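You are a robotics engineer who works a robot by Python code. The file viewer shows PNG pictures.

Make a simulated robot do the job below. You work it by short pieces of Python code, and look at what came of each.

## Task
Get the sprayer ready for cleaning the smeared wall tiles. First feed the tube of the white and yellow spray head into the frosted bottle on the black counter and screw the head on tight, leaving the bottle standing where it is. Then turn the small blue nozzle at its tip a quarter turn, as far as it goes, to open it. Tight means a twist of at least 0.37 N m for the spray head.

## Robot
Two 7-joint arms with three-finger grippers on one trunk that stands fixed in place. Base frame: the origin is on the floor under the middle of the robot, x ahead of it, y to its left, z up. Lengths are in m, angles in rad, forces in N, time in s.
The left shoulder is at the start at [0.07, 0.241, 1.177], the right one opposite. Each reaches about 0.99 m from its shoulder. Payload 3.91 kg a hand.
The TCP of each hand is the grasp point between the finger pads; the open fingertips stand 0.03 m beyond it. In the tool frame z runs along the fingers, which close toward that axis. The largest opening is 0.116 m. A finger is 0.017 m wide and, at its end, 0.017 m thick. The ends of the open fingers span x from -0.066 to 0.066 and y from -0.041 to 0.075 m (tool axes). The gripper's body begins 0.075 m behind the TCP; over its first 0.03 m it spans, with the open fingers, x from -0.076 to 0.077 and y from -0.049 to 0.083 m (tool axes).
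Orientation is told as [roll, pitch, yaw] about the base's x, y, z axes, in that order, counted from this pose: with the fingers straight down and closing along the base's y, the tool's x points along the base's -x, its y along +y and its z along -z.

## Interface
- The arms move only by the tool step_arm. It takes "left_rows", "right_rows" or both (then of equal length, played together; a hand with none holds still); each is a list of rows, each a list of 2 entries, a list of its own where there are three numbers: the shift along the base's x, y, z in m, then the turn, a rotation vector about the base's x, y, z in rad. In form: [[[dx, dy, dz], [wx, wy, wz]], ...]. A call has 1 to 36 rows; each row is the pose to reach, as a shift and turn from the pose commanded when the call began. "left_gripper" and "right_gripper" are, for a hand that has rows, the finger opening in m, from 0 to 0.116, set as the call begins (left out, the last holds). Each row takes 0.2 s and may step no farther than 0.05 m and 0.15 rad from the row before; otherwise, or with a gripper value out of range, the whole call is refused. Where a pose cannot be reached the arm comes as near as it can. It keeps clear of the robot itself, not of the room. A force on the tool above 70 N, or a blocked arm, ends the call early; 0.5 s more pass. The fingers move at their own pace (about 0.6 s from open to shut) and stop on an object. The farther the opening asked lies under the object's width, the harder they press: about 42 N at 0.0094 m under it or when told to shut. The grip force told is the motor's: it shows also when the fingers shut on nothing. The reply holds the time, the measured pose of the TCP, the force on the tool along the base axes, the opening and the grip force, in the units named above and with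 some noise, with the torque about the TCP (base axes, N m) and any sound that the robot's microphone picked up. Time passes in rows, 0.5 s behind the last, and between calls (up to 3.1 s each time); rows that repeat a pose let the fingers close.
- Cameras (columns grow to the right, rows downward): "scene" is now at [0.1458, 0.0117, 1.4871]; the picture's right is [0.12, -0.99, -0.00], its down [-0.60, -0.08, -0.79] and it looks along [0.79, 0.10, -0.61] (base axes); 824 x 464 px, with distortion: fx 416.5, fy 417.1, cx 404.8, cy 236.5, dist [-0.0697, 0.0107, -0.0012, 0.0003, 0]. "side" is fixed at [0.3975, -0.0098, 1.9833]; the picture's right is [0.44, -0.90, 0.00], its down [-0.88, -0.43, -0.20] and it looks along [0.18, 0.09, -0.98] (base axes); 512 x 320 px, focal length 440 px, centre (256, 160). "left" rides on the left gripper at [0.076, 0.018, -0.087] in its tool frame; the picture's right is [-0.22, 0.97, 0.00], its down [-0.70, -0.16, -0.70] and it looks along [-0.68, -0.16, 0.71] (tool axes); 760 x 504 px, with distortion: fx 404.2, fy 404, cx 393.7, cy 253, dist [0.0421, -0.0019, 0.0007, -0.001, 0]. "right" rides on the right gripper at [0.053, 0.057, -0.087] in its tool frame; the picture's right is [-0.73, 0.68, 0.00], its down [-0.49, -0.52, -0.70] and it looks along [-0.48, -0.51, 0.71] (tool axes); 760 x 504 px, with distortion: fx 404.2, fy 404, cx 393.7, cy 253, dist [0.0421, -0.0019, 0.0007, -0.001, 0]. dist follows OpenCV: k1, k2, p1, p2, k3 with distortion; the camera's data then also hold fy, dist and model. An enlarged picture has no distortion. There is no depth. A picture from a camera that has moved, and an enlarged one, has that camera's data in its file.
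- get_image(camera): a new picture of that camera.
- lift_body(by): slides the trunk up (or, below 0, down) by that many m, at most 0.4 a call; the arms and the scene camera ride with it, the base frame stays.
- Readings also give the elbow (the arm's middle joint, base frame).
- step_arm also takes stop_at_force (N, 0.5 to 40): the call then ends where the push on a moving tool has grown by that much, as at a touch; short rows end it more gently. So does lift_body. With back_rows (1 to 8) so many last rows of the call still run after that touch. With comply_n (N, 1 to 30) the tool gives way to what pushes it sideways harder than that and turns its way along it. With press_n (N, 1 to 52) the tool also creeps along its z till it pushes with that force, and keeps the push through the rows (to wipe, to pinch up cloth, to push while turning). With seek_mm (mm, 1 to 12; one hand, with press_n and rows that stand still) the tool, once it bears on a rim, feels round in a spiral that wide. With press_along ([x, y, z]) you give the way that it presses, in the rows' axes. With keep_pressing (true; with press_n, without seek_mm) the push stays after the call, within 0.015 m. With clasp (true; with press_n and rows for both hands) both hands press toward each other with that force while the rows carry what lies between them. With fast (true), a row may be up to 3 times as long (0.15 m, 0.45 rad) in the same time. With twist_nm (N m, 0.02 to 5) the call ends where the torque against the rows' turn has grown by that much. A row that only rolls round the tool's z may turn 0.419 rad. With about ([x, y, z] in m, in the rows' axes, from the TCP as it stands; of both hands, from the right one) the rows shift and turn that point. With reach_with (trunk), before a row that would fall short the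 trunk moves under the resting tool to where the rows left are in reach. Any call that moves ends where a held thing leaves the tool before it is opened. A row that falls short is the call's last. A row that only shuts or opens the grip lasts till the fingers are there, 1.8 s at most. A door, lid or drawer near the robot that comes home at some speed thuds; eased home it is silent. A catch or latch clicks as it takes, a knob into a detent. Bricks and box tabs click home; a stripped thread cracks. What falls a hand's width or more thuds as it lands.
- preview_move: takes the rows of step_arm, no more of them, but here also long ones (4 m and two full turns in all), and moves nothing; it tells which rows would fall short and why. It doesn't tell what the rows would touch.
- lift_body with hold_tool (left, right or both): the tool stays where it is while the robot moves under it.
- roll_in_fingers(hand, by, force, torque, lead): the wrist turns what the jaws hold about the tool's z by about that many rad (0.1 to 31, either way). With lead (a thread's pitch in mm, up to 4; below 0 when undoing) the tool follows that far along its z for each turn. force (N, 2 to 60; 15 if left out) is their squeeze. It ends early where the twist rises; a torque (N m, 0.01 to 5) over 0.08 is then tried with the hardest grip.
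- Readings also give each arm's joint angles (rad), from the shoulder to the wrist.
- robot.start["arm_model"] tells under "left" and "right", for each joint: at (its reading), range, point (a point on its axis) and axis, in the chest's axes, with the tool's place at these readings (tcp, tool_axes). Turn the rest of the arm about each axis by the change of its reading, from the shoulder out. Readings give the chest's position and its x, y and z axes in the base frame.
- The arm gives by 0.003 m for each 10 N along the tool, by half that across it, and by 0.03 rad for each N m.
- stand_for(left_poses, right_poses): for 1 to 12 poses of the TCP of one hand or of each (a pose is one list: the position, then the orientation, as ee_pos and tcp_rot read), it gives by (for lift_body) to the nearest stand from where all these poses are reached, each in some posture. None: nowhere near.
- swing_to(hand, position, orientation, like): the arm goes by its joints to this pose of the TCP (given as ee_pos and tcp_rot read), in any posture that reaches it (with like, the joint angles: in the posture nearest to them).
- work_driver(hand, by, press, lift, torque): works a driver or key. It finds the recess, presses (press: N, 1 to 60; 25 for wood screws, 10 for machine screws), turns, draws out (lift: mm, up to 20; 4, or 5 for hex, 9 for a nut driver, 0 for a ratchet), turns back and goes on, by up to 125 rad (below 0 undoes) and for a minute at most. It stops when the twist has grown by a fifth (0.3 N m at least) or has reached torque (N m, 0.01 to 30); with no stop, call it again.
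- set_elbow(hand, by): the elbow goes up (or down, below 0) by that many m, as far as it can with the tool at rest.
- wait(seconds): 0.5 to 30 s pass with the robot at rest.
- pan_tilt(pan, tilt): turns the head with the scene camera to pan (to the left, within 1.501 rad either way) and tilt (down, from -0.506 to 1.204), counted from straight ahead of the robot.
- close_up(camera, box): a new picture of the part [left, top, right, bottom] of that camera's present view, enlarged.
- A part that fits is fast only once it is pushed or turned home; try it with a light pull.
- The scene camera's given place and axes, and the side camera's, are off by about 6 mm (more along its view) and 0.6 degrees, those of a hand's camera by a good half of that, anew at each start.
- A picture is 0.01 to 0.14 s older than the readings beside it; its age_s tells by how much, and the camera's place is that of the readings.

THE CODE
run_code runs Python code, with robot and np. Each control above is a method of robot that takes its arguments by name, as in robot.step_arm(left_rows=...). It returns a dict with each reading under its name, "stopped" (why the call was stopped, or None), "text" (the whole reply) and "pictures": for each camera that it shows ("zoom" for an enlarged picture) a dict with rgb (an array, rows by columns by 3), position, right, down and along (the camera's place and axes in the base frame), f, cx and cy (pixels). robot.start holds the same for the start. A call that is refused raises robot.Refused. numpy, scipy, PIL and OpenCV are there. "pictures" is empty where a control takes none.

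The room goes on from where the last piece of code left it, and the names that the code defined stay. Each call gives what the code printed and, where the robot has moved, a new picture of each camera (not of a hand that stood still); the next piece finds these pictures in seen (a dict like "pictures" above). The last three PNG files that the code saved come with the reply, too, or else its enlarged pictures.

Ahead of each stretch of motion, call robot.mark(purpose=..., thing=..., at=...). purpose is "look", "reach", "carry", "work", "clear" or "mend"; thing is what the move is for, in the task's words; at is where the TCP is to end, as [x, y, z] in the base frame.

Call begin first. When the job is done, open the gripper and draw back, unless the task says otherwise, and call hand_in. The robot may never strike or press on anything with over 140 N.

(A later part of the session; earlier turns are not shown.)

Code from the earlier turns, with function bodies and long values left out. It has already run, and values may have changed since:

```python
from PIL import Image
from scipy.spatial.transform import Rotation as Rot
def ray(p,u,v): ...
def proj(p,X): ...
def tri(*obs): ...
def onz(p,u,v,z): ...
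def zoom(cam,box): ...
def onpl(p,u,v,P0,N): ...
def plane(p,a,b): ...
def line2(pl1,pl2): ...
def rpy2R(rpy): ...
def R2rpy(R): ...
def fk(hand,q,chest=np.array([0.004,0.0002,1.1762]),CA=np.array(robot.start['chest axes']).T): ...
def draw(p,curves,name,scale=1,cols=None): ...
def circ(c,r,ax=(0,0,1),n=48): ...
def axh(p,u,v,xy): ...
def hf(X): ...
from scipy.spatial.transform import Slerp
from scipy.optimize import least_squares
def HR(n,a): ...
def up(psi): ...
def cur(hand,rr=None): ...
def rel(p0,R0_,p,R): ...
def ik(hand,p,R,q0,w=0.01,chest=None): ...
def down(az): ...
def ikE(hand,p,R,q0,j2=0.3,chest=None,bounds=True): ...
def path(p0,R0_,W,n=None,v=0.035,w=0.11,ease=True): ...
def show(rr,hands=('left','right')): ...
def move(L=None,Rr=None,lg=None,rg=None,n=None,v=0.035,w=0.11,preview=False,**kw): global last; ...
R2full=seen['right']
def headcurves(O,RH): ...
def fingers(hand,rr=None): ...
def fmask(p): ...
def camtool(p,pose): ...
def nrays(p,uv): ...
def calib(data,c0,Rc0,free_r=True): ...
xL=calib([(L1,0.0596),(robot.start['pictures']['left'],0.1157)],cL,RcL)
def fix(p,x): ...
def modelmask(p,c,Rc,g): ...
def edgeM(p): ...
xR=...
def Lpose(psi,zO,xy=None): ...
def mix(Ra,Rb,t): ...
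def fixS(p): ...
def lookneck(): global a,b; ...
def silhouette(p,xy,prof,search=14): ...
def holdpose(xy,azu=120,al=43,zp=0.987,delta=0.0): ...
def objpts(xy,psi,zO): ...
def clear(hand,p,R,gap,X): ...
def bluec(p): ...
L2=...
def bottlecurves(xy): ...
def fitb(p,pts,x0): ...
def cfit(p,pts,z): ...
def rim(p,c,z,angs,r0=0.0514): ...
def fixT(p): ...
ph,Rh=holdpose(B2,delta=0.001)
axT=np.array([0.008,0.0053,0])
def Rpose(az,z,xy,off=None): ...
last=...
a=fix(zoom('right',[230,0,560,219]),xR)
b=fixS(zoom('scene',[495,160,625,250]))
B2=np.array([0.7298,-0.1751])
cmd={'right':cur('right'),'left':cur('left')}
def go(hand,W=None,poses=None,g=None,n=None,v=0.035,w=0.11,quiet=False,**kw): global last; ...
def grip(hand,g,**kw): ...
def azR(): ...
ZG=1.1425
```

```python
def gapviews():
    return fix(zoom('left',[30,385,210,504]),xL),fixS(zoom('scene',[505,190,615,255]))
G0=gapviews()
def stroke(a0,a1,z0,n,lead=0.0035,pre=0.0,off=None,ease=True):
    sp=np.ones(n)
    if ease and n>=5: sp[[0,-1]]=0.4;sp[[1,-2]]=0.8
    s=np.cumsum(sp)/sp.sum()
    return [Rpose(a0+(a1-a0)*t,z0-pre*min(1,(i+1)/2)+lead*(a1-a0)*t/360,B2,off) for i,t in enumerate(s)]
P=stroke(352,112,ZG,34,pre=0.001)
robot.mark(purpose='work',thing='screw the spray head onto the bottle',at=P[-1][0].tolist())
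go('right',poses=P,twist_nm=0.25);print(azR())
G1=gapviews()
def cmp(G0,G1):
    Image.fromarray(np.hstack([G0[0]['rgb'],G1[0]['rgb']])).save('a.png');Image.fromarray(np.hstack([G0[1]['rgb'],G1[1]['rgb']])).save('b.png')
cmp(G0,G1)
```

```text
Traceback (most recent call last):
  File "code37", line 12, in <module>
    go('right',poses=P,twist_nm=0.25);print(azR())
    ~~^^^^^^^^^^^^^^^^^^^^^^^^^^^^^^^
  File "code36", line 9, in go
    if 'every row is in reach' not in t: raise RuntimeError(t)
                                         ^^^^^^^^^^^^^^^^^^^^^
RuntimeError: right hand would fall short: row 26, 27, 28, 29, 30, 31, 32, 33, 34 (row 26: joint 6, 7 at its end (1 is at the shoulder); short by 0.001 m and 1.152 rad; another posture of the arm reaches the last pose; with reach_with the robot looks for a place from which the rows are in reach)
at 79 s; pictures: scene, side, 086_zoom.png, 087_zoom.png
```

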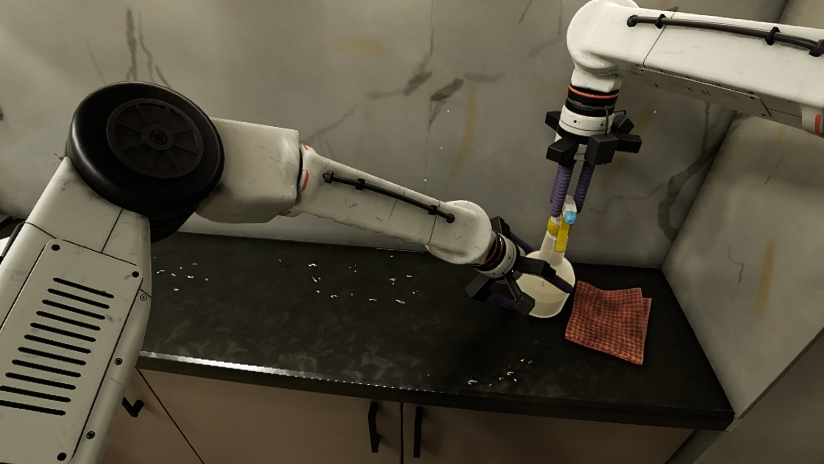

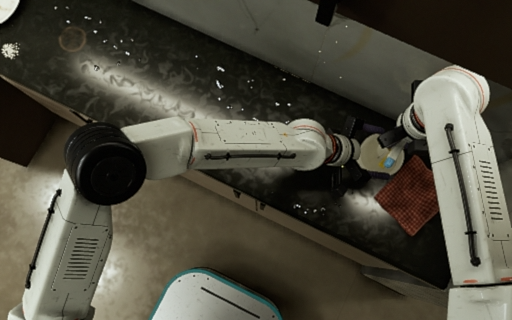

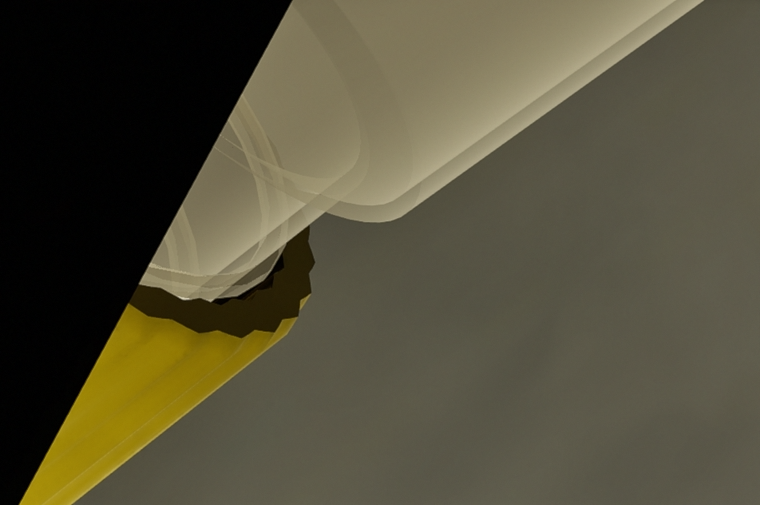

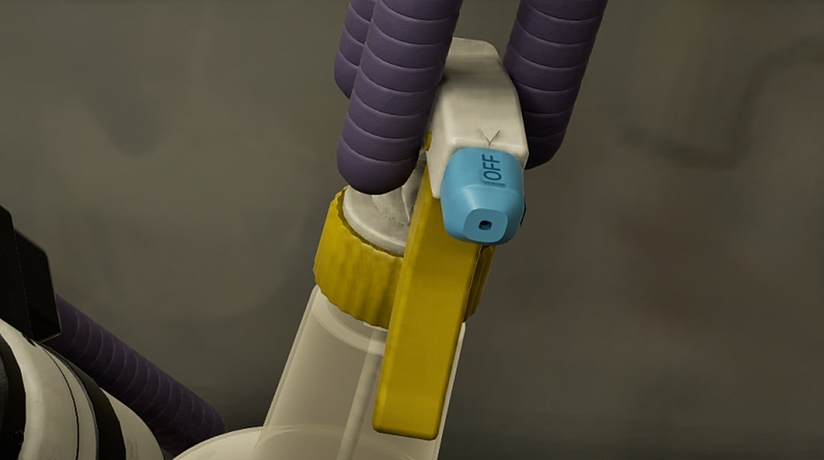

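```python
def unwrap(rows):
    prev=np.zeros(3)
    for r_ in rows:
        w=np.array(r_[1]);m=np.linalg.norm(w)
        if m>1e-6:
            alt=w*(m-2*np.pi)/m
            if np.linalg.norm(alt-prev)<np.linalg.norm(w-prev): w=alt
        r_[1]=w.tolist();prev=w
    return rows
def go(hand,W=None,poses=None,g=None,n=None,v=0.035,w=0.11,quiet=False,dry=False,**kw):
    global last
    p0,R0_=cmd[hand]
    rows=unwrap(path(p0,R0_,W,n,v,w) if W else [rel(p0,R0_,*x) for x in poses])
    a={hand+'_rows':rows};t=robot.preview_move(**a)['text']
    if dry: print(len(rows),t);return [(p0+r_[0],Rot.from_rotvec(r_[1]).as_matrix()@R0_) for r_ in rows]
    if 'every row is in reach' not in t: raise RuntimeError(t)
    if g is not None:a[hand+'_gripper']=g
    last=robot.step_arm(**a,**kw)
    if last['stopped']:
        pm,Rm=cur(hand);P=np.array([p0]+[p0+np.array(r_[0]) for r_ in rows]);Rs=Rot.from_rotvec([[0,0,0]]+[r_[1] for r_ in rows])*Rot.from_matrix(R0_)
        s=np.linspace(0,len(rows),len(rows)*40+1);k=np.arange(len(P));Pi=np.stack([np.interp(s,k,P[:,i]) for i in range(3)],1);Ri=Slerp(k,Rs)(s)
        i=np.argmin(np.linalg.norm(Pi-pm,axis=1)**2+(0.2*(Ri*Rot.from_matrix(Rm).inv()).magnitude())**2);cmd[hand]=(Pi[i],Ri[i].as_matrix())
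    else: cmd[hand]=(p0+np.array(rows[-1][0]),Rot.from_rotvec(rows[-1][1]).as_matrix()@R0_)
    if not quiet: show(last)
    return last
go('right',poses=P,twist_nm=0.25);print(azR())
G1=gapviews()
def cmp(G0,G1):
    Image.fromarray(np.hstack([G0[0]['rgb'],G1[0]['rgb']])).save('a.png');Image.fromarray(np.hstack([G0[1]['rgb'],G1[1]['rgb']])).save('b.png')
cmp(G0,G1)
```

```text
t 89.1 stopped None
left [0.7107, -0.1432, 0.9731] [-0.828, -0.003, 0.523] F [2.1, -1.6, 4.1] T [-0.07, 0.02, -0.02] gap 0.107 grip 19.2 
   q [2.053, 0.113, 0.778, 1.48, -0.501, -0.197, 1.201] elbow [0.4108, 0.2612, 1.3284]
right [0.7273, -0.1839, 1.1385] [-0.004, 0.007, -1.184] F [-2.1, 2.2, 0.3] T [0.21, 0.27, 0.1] gap 0.0254 grip 41.6 
   q [2.421, -0.15, -0.084, 1.1, 0.648, -1.583, 1.646] elbow [0.3351, -0.1868, 1.4322]
right joints allow a turn about the tool's z of: [1.396, -5.934]
chest position: [0.0056, -0.0007, 1.1763]
(np.float64(112.16179705651055), array([ 0.7292, -0.1745,  1.1385]))
at 89 s; pictures: scene, right, side, a.png, b.png
```

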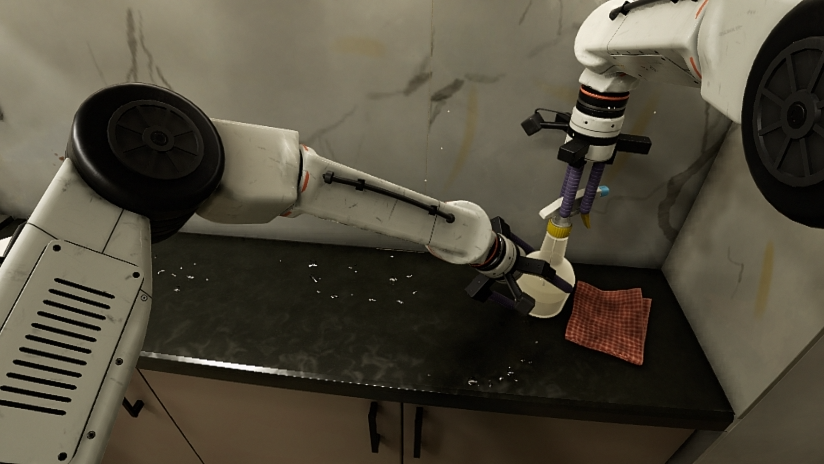

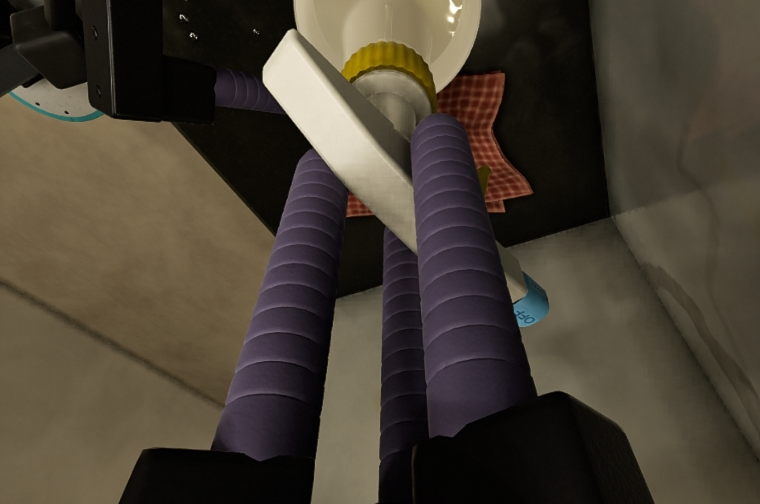

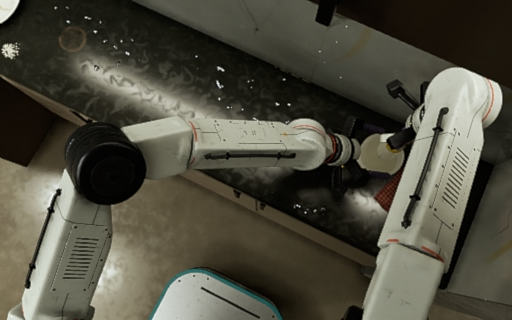

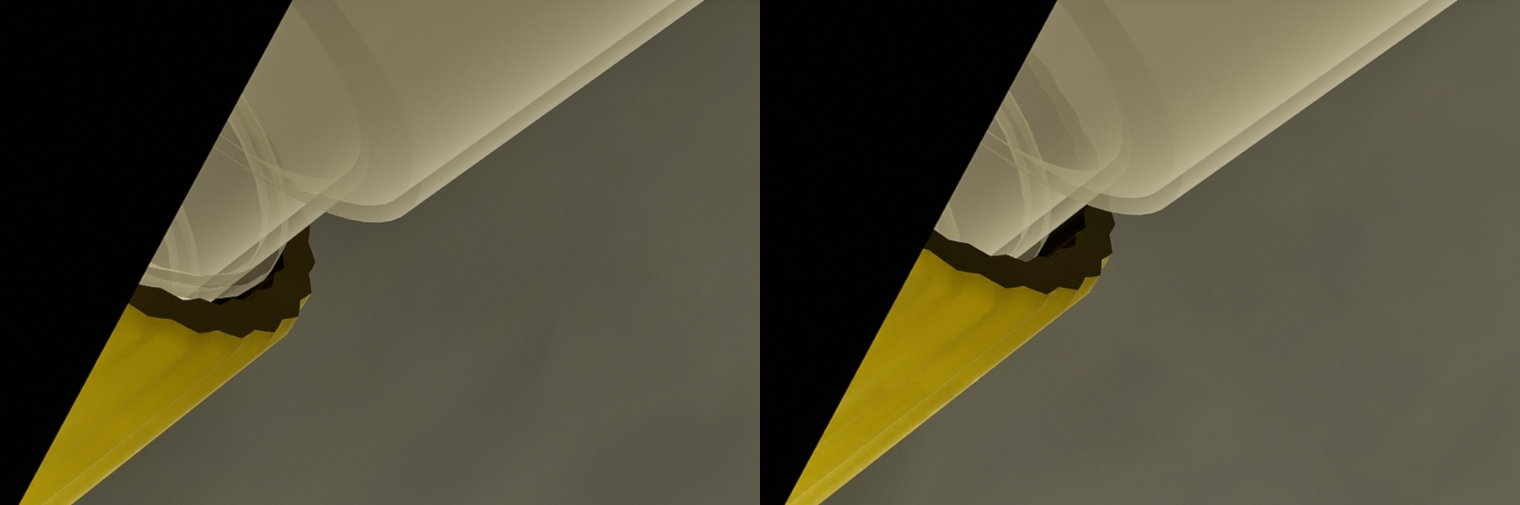

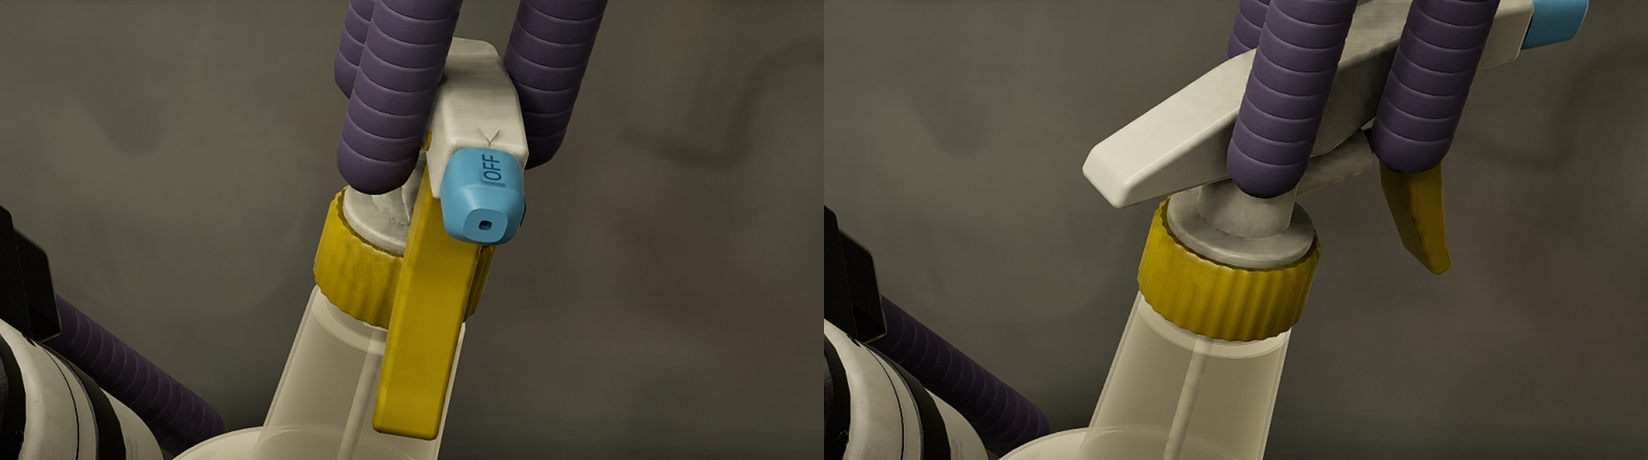

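```python
def ringfit(p,pts,r_,xy=None,z=None):
    def f(x):
        c=x[:2] if xy is None else xy;zz=x[2] if z is None else z
        return [np.linalg.norm(onz(p,u,v,zz)[:2]-c)-r_ for u,v in pts]
    s=least_squares(f,[*B2,1.066],x_scale=0.001);return s.x,np.abs(s.fun).max()
for G,step,col in [(G0,(403,215),(300,318)),(G1,(1163-760,209),(1099-760,281))]:
    print(axh(G[0],*step,B2),axh(G[0],*col,B2))
print(axh(L2,405/2,577/2,(0.733,-0.175)),axh(L2,368/2,611/2,(0.733,-0.175)))
draw(G1[1],[circ([*B2,1.0625],0.0175),circ([*B2,1.0665],0.019),circ([*B2,1.0855],0.019)],'a.png',2)
```

```text
(np.float64(1.0610530043365654), np.float64(0.017291712111937634)) (np.float64(1.0685027172459216), np.float64(0.018281447356026742))
(np.float64(1.060909782122526), np.float64(0.018191841985604335)) (np.float64(1.0658382763774148), np.float64(0.019223954661646725))
(np.float64(1.0615322980264918), np.float64(0.01797002068531926)) (np.float64(1.069906530759859), np.float64(0.019112103177397394))
at 89 s; pictures: a.png
```

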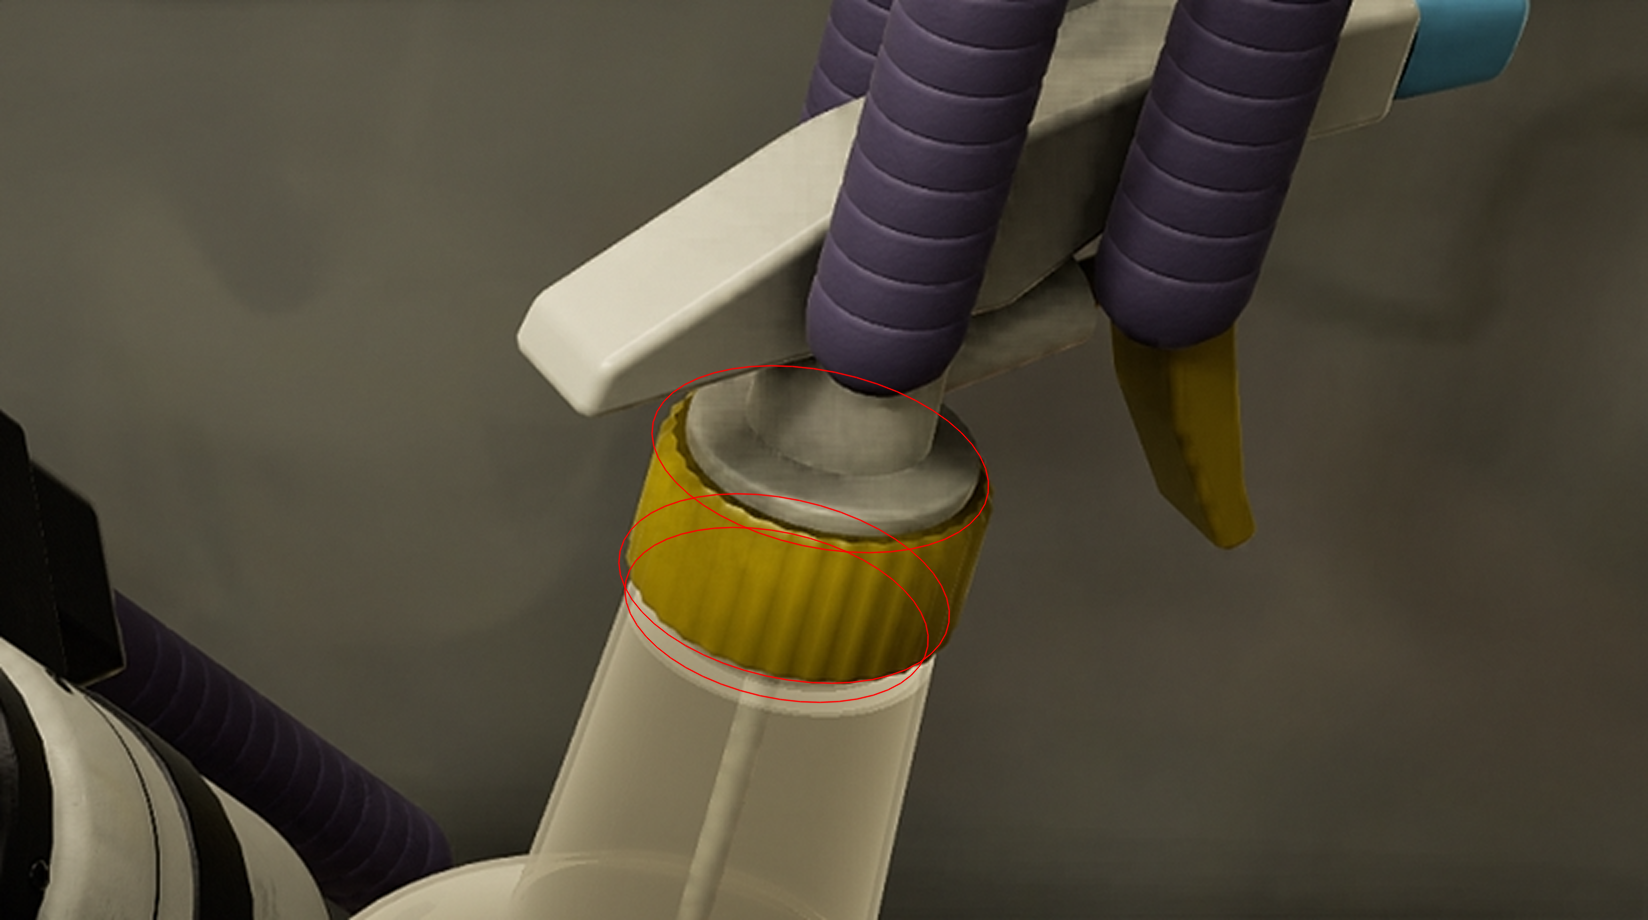

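```python
def regrip(a0,a1,zg):
    global axT
    pT=Rpose(a0,zg,B2)[0];newoff=down(a1).T@(down(a0)@axT)
    robot.mark(purpose='reach',thing='spray head (next grip for screwing)',at=pT.tolist())
    grip('right',0.056,quiet=True)
    U=np.array([0,0,0.049]);n=int(np.ceil(abs(np.radians(a1-a0))/0.38))+2
    sp=np.ones(n);sp[[0,-1]]=0.25;sp[[1,-2]]=0.75;s=np.cumsum(sp)/sp.sum()
    P=[(pT+U*k,down(a0)) for k in (0.35,0.8,1)]+[(pT+U,down(a0+(a1-a0)*t)) for t in s]+[(pT+U*k,down(a1)) for k in (0.9,0.55,0.2,0)]
    go('right',poses=P,quiet=True);axT=newoff;print(azR(),last['right_force'],last['stopped'])
    if np.linalg.norm(last['right_force'])<4 and not last['stopped']: grip('right',0.014);print(azR())
ZG=1.1398
regrip(112,352,ZG)
```

```text
(np.float64(352.4602963343778), array([ 0.7306, -0.1754,  1.1379])) [0.5, 0.7, 0.3] None
t 95.2 stopped None
left [0.7105, -0.1432, 0.9733] [-0.825, -0.007, 0.524] F [-0.1, -1.5, 2.5] T [-0.01, -0.07, 0.03] gap 0.1068 grip 19.1 
   q [2.059, 0.112, 0.773, 1.484, -0.501, -0.192, 1.203] elbow [0.4071, 0.2589, 1.3298]
right [0.7263, -0.1853, 1.1381] [-0.003, -0.003, 3.01] F [0.1, 1.9, 0.2] T [0.09, 0.06, -0.04] gap 0.0254 grip 41.6 
   q [2.22, 0.36, 0.853, 1.105, -0.271, -1.806, -1.951] elbow [0.3656, -0.3488, 1.3736]
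right joints allow a turn about the tool's z of: [5.585, -1.745]
chest position: [0.0058, -0.0012, 1.176]
(np.float64(352.4602963343778), array([ 0.7281, -0.1759,  1.1381]))
at 95 s; pictures: scene, right, side
```

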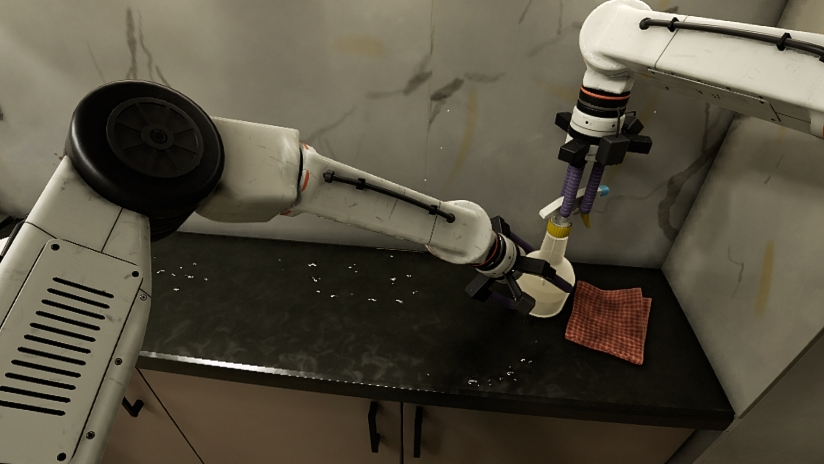

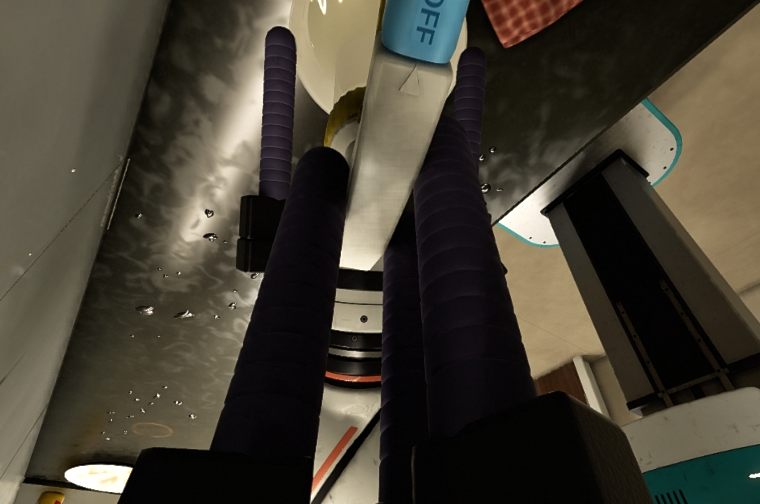

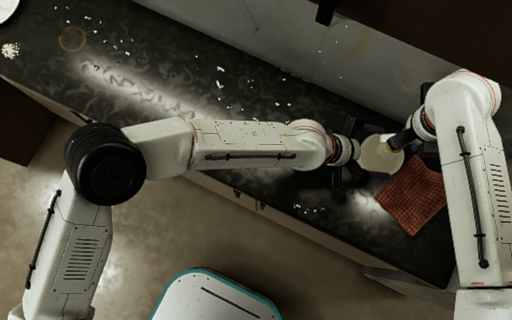

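```python
LEAD=0.0038
robot.mark(purpose='work',thing='screw the spray head onto the bottle',at=Rpose(112,ZG-0.0025,B2)[0].tolist())
go('right',poses=stroke(352,232,ZG,26,lead=LEAD,ease=False),twist_nm=0.27);print(azR())
if not last['stopped'] and last['right_torque'][2]<0.2:
    go('right',poses=stroke(232,112,ZG-LEAD/3,32,lead=LEAD,ease=False),twist_nm=0.18);print(azR())
G2=gapviews();cmp(G1,G2)
```

```text
t 100.9 stopped None
left [0.7106, -0.143, 0.9733] [-0.829, -0.006, 0.524] F [1.2, -2.5, 2.8] T [-0.04, -0.04, -0.02] gap 0.1068 grip 18.7 
   q [2.056, 0.112, 0.775, 1.482, -0.501, -0.195, 1.201] elbow [0.4077, 0.259, 1.3269]
right [0.7229, -0.1677, 1.137] [0.003, 0.001, 0.913] F [-1.4, 1.8, 0.5] T [0.16, 0.21, 0.02] gap 0.0254 grip 42.1 
   q [2.402, 0.087, 0.339, 1.124, 0.173, -1.587, -0.171] elbow [0.3424, -0.2614, 1.4296]
right joints allow a turn about the tool's z of: [3.142, -4.014]
chest position: [0.0056, -0.0007, 1.1763]
(np.float64(232.31104669544413), array([ 0.7301, -0.174 ,  1.137 ]))
t 105.4 stopped stopped in row 20 (right hand): the torque grew by the amount asked; the commanded pose is now the measured one
left [0.7111, -0.1437, 0.9753] [-0.827, -0.007, 0.521] F [-1.5, -2.0, 0.5] T [-0.01, -0.11, 0.17] gap 0.1068 grip 17.8 
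   q [2.054, 0.113, 0.778, 1.482, -0.499, -0.195, 1.199] elbow [0.4083, 0.2629, 1.329]
right [0.7336, -0.1667, 1.1374] [0.006, 0.009, -0.325] F [0.9, 2.0, 0.3] T [0.05, -0.01, -0.24] gap 0.0254 grip 42.1 
   q [2.396, -0.075, 0.08, 1.058, 0.483, -1.595, 0.904] elbow [0.3428, -0.2115, 1.4256]
right joints allow a turn about the tool's z of: [2.269, -5.236]
chest position: [0.0058, -0.0008, 1.1763]
stopped in row 20 (right hand): the torque grew by the amount asked; the commanded pose is now the measured one
(np.float64(161.37887165824824), array([ 0.73  , -0.1756,  1.1373]))
at 106 s; pictures: scene, right, side, a.png, b.png
```

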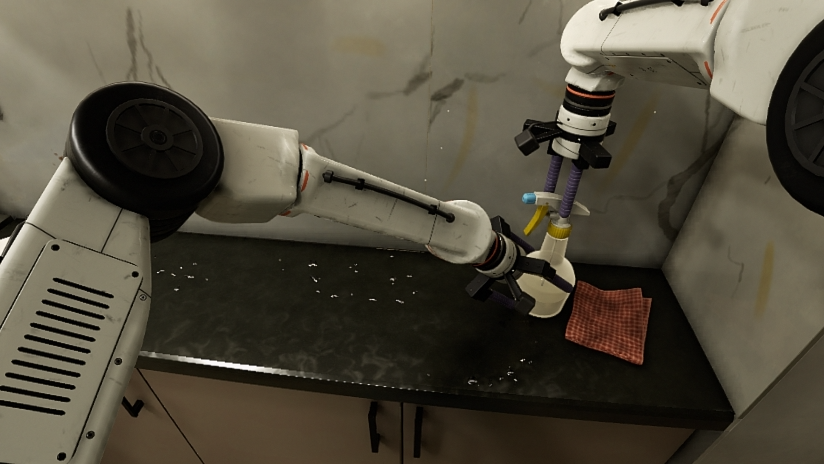

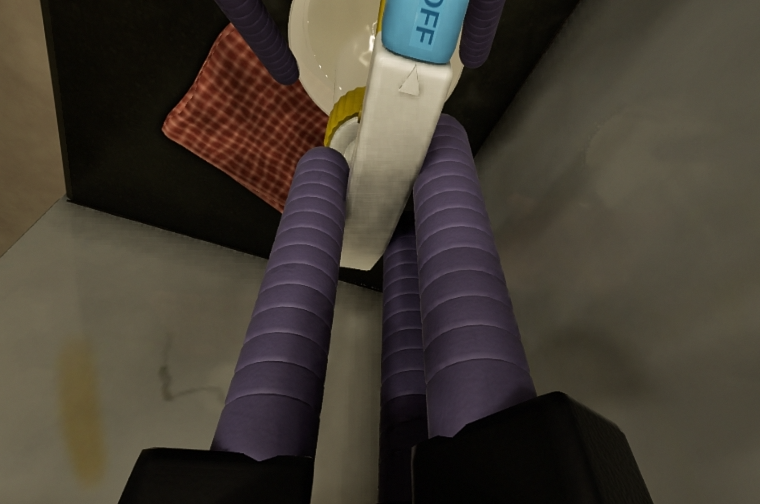

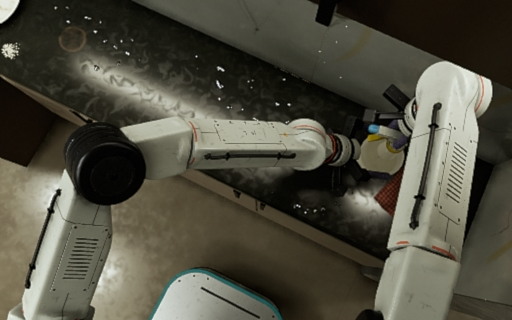

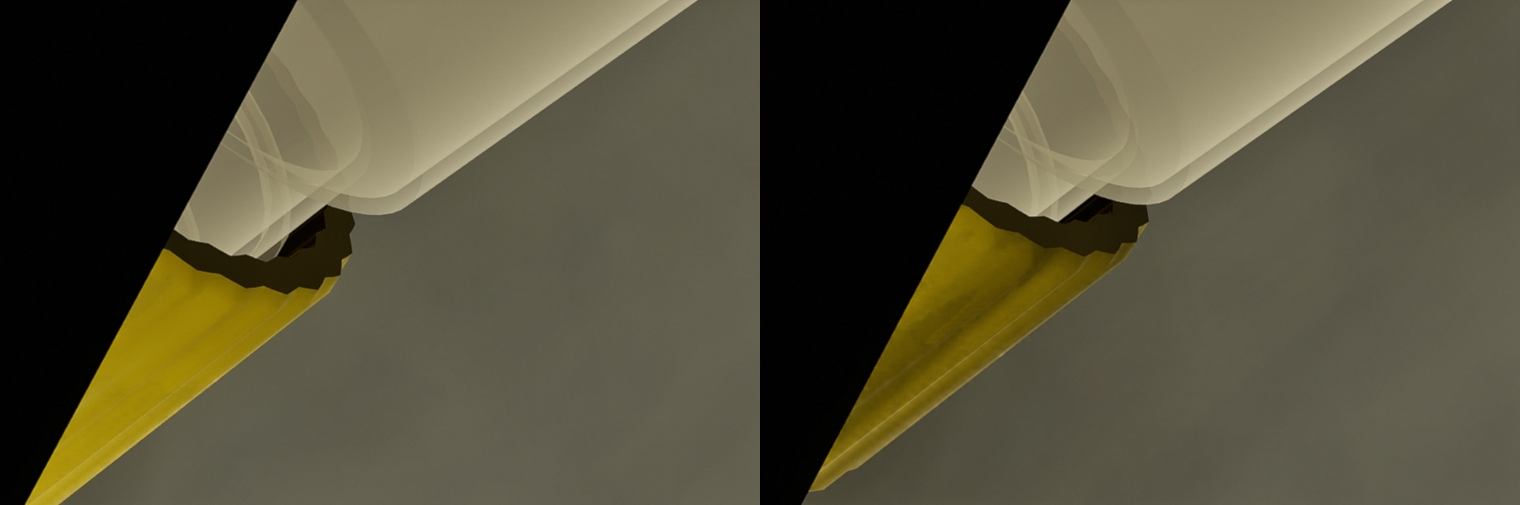

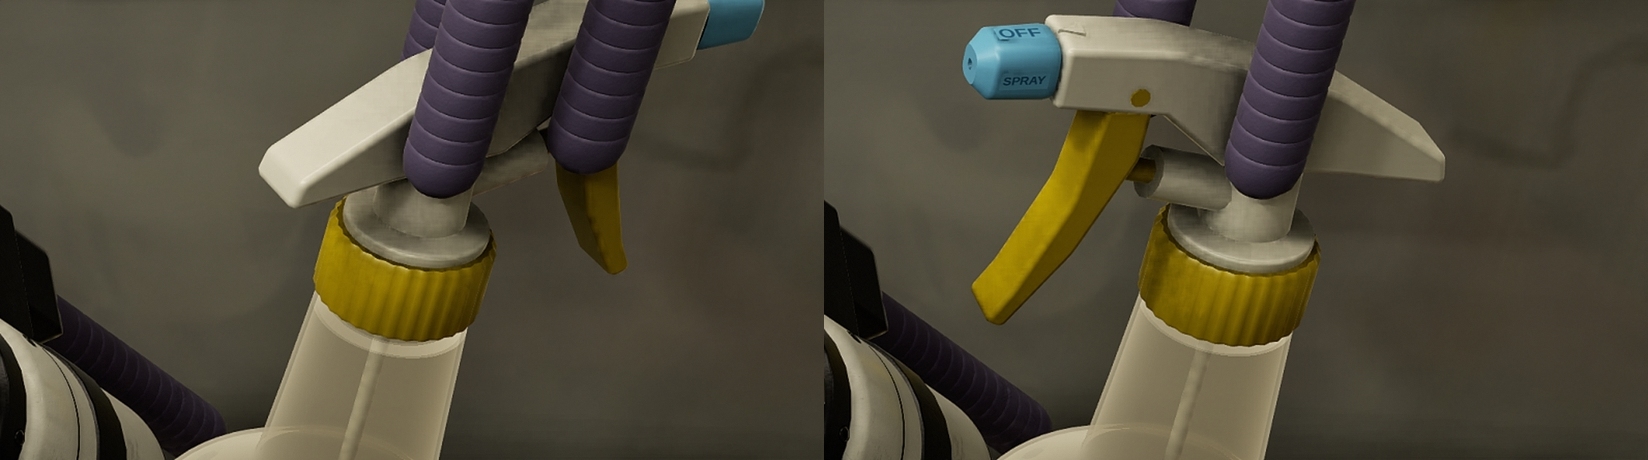

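```python
def tw():
    out=[]
    for h in ('right','left'):
        p,R=cur(h);out.append(last[h+'_torque'][2]+np.cross(p-np.array([*B2,p[2]]),last[h+'_force'])[2])
    return np.array(out)
cmd['right']=cur('right')
def tighten(d,n):
    p0,R0_=cmd['right'];c=p0+R0_@axT;P=[]
    for t in np.arange(1,n+1)/n:
        Q=Rot.from_rotvec([0,0,-d*t]).as_matrix();P.append((c+Q@(p0-c)-[0,0,LEAD*d*t/2/np.pi],Q@R0_))
    go('right',poses=P,quiet=True,twist_nm=float(0.7-tw()[0]));print(round(azR()[0],2),tw(),last['stopped'],last['right_finger_gap'],last['left_finger_gap'],last['left_gripper_force'],[l for l in last['text'].split('\n') if 'sound' in l or 'heard' in l])
robot.mark(purpose='work',thing='screw the spray head tight',at=cmd['right'][0].tolist())
print(tw())
tighten(0.06,4)
if tw()[0]<0.45 and not last['stopped']: tighten(0.04,3)
show(last);G3=gapviews();cmp(G2,G3)
```

```text
[-0.24    0.2545]
159.03 [ 0.3044 -0.2927] None 0.0254 0.1068 16.9 []
156.62 [ 0.4034 -0.3768] None 0.0254 0.1068 17.1 []
t 107.6 stopped None
left [0.712, -0.1441, 0.975] [-0.829, -0.003, 0.508] F [2.2, -1.2, 1.1] T [-0.02, -0.07, -0.33] gap 0.1068 grip 17.1 
   q [2.04, 0.127, 0.796, 1.475, -0.503, -0.215, 1.183] elbow [0.4112, 0.2664, 1.3252]
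right [0.7345, -0.1673, 1.1365] [0.005, 0.011, -0.408] F [-1.6, 0.2, -0.8] T [-0.08, -0.07, 0.39] gap 0.0254 grip 42.2 
   q [2.393, -0.084, 0.065, 1.052, 0.501, -1.599, 0.981] elbow [0.3463, -0.2066, 1.4243]
right joints allow a turn about the tool's z of: [2.094, -5.236]
chest position: [0.0063, -0.0016, 1.1764]
at 108 s; pictures: scene, right, side, a.png, b.png
```

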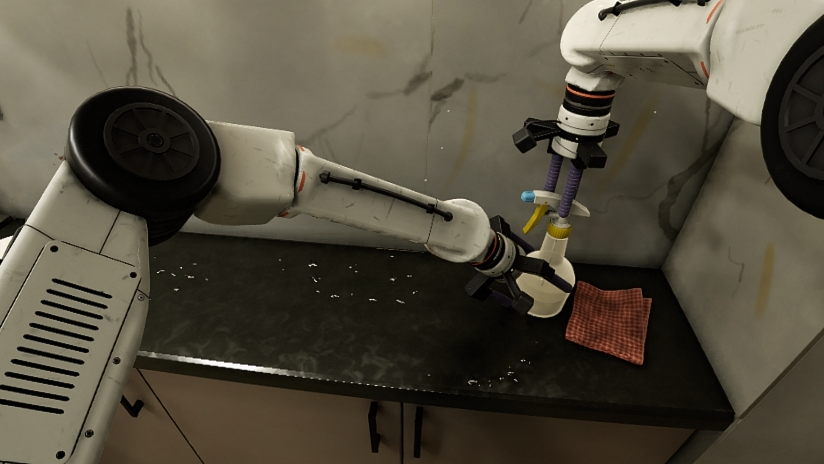

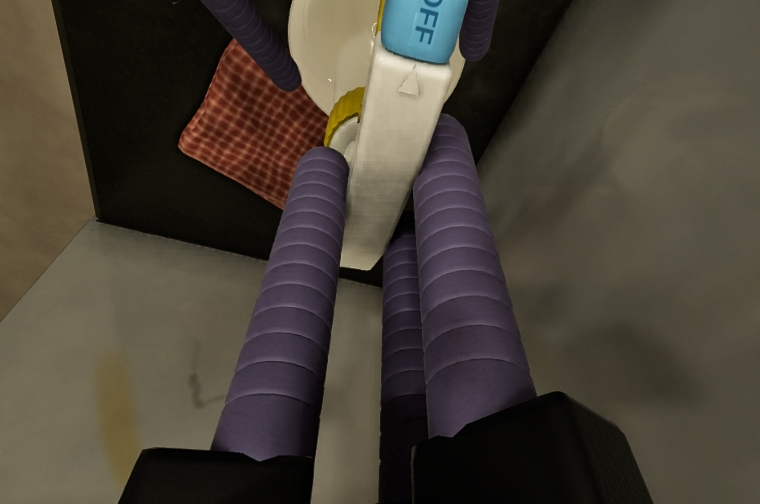

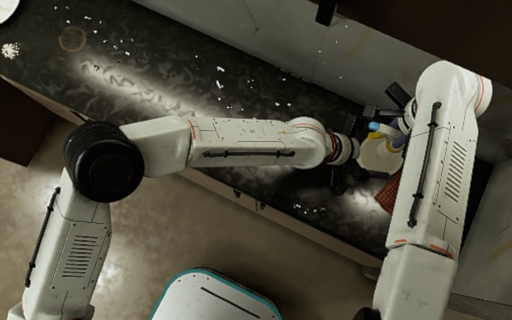

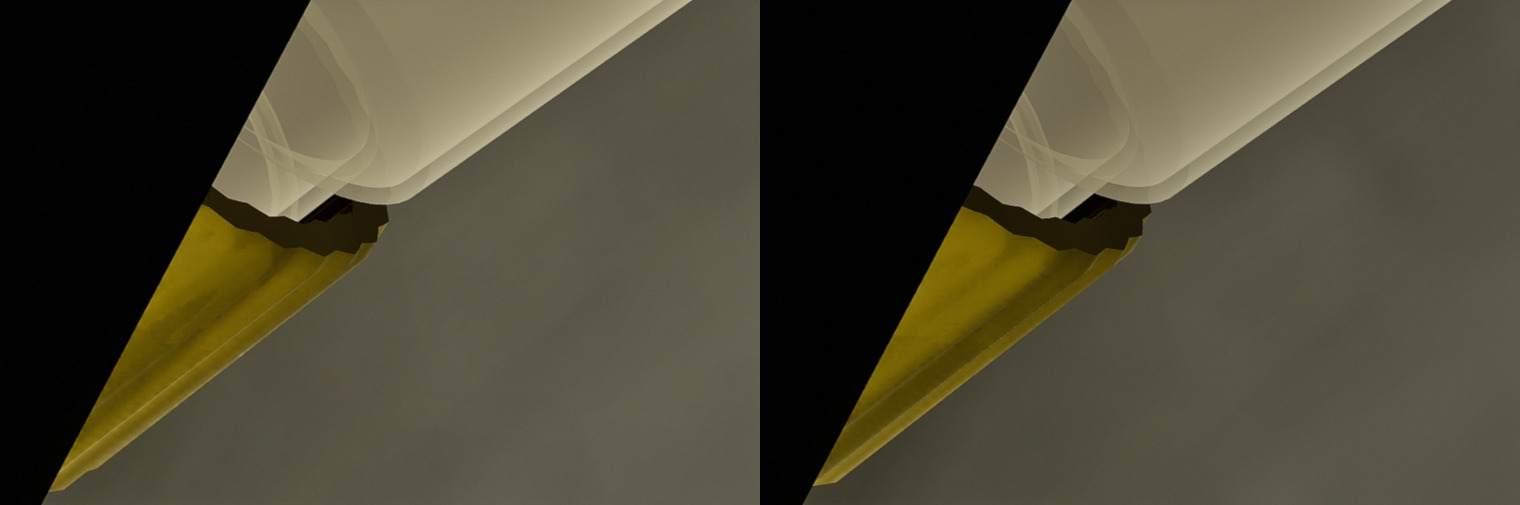

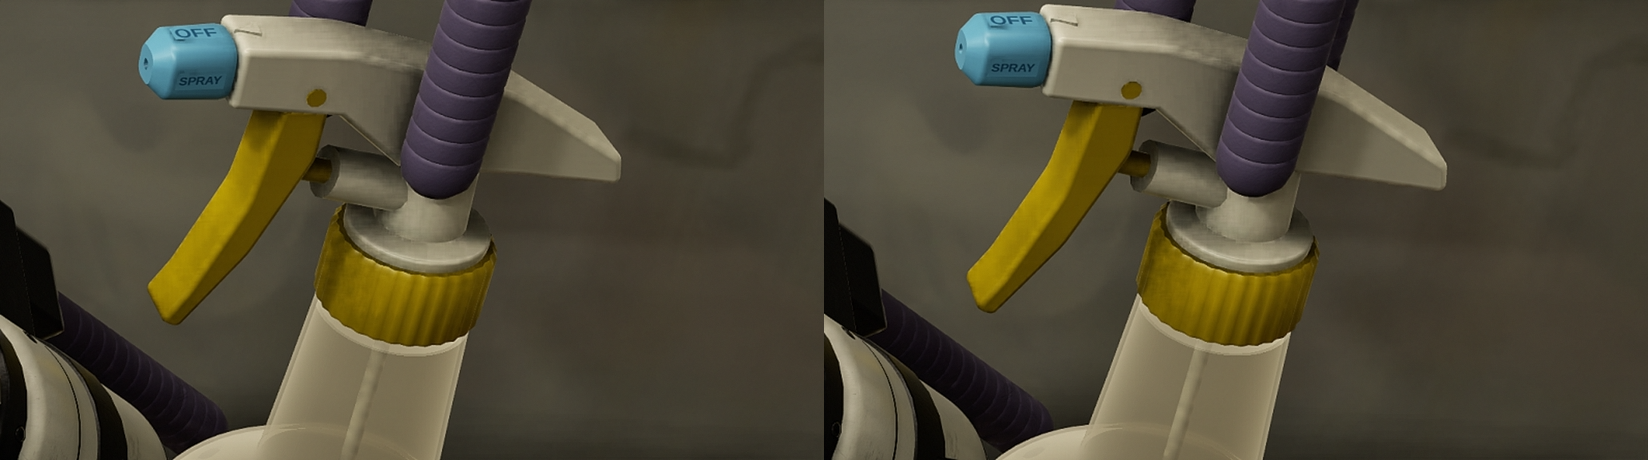

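```python
tighten(0.06,5)
show(last);G4=gapviews();cmp(G3,G4)
```

```text
153.59 [ 0.4784 -0.4234] None 0.0254 0.1068 16.7 []
t 112.5 stopped None
left [0.7117, -0.1442, 0.9751] [-0.83, -0.004, 0.507] F [1.4, -1.1, 1.2] T [-0.02, -0.03, -0.4] gap 0.1068 grip 16.7 
   q [2.04, 0.127, 0.796, 1.475, -0.504, -0.216, 1.182] elbow [0.4112, 0.2664, 1.3252]
right [0.735, -0.1683, 1.1362] [0.008, 0.013, -0.461] F [-0.7, 0.7, 1.1] T [-0.03, -0.1, 0.47] gap 0.0254 grip 42.1 
   q [2.393, -0.087, 0.056, 1.051, 0.513, -1.599, 1.028] elbow [0.3473, -0.2069, 1.4217]
right joints allow a turn about the tool's z of: [2.094, -5.236]
chest position: [0.0063, -0.0016, 1.1764]
at 113 s; pictures: scene, right, side, a.png, b.png
```

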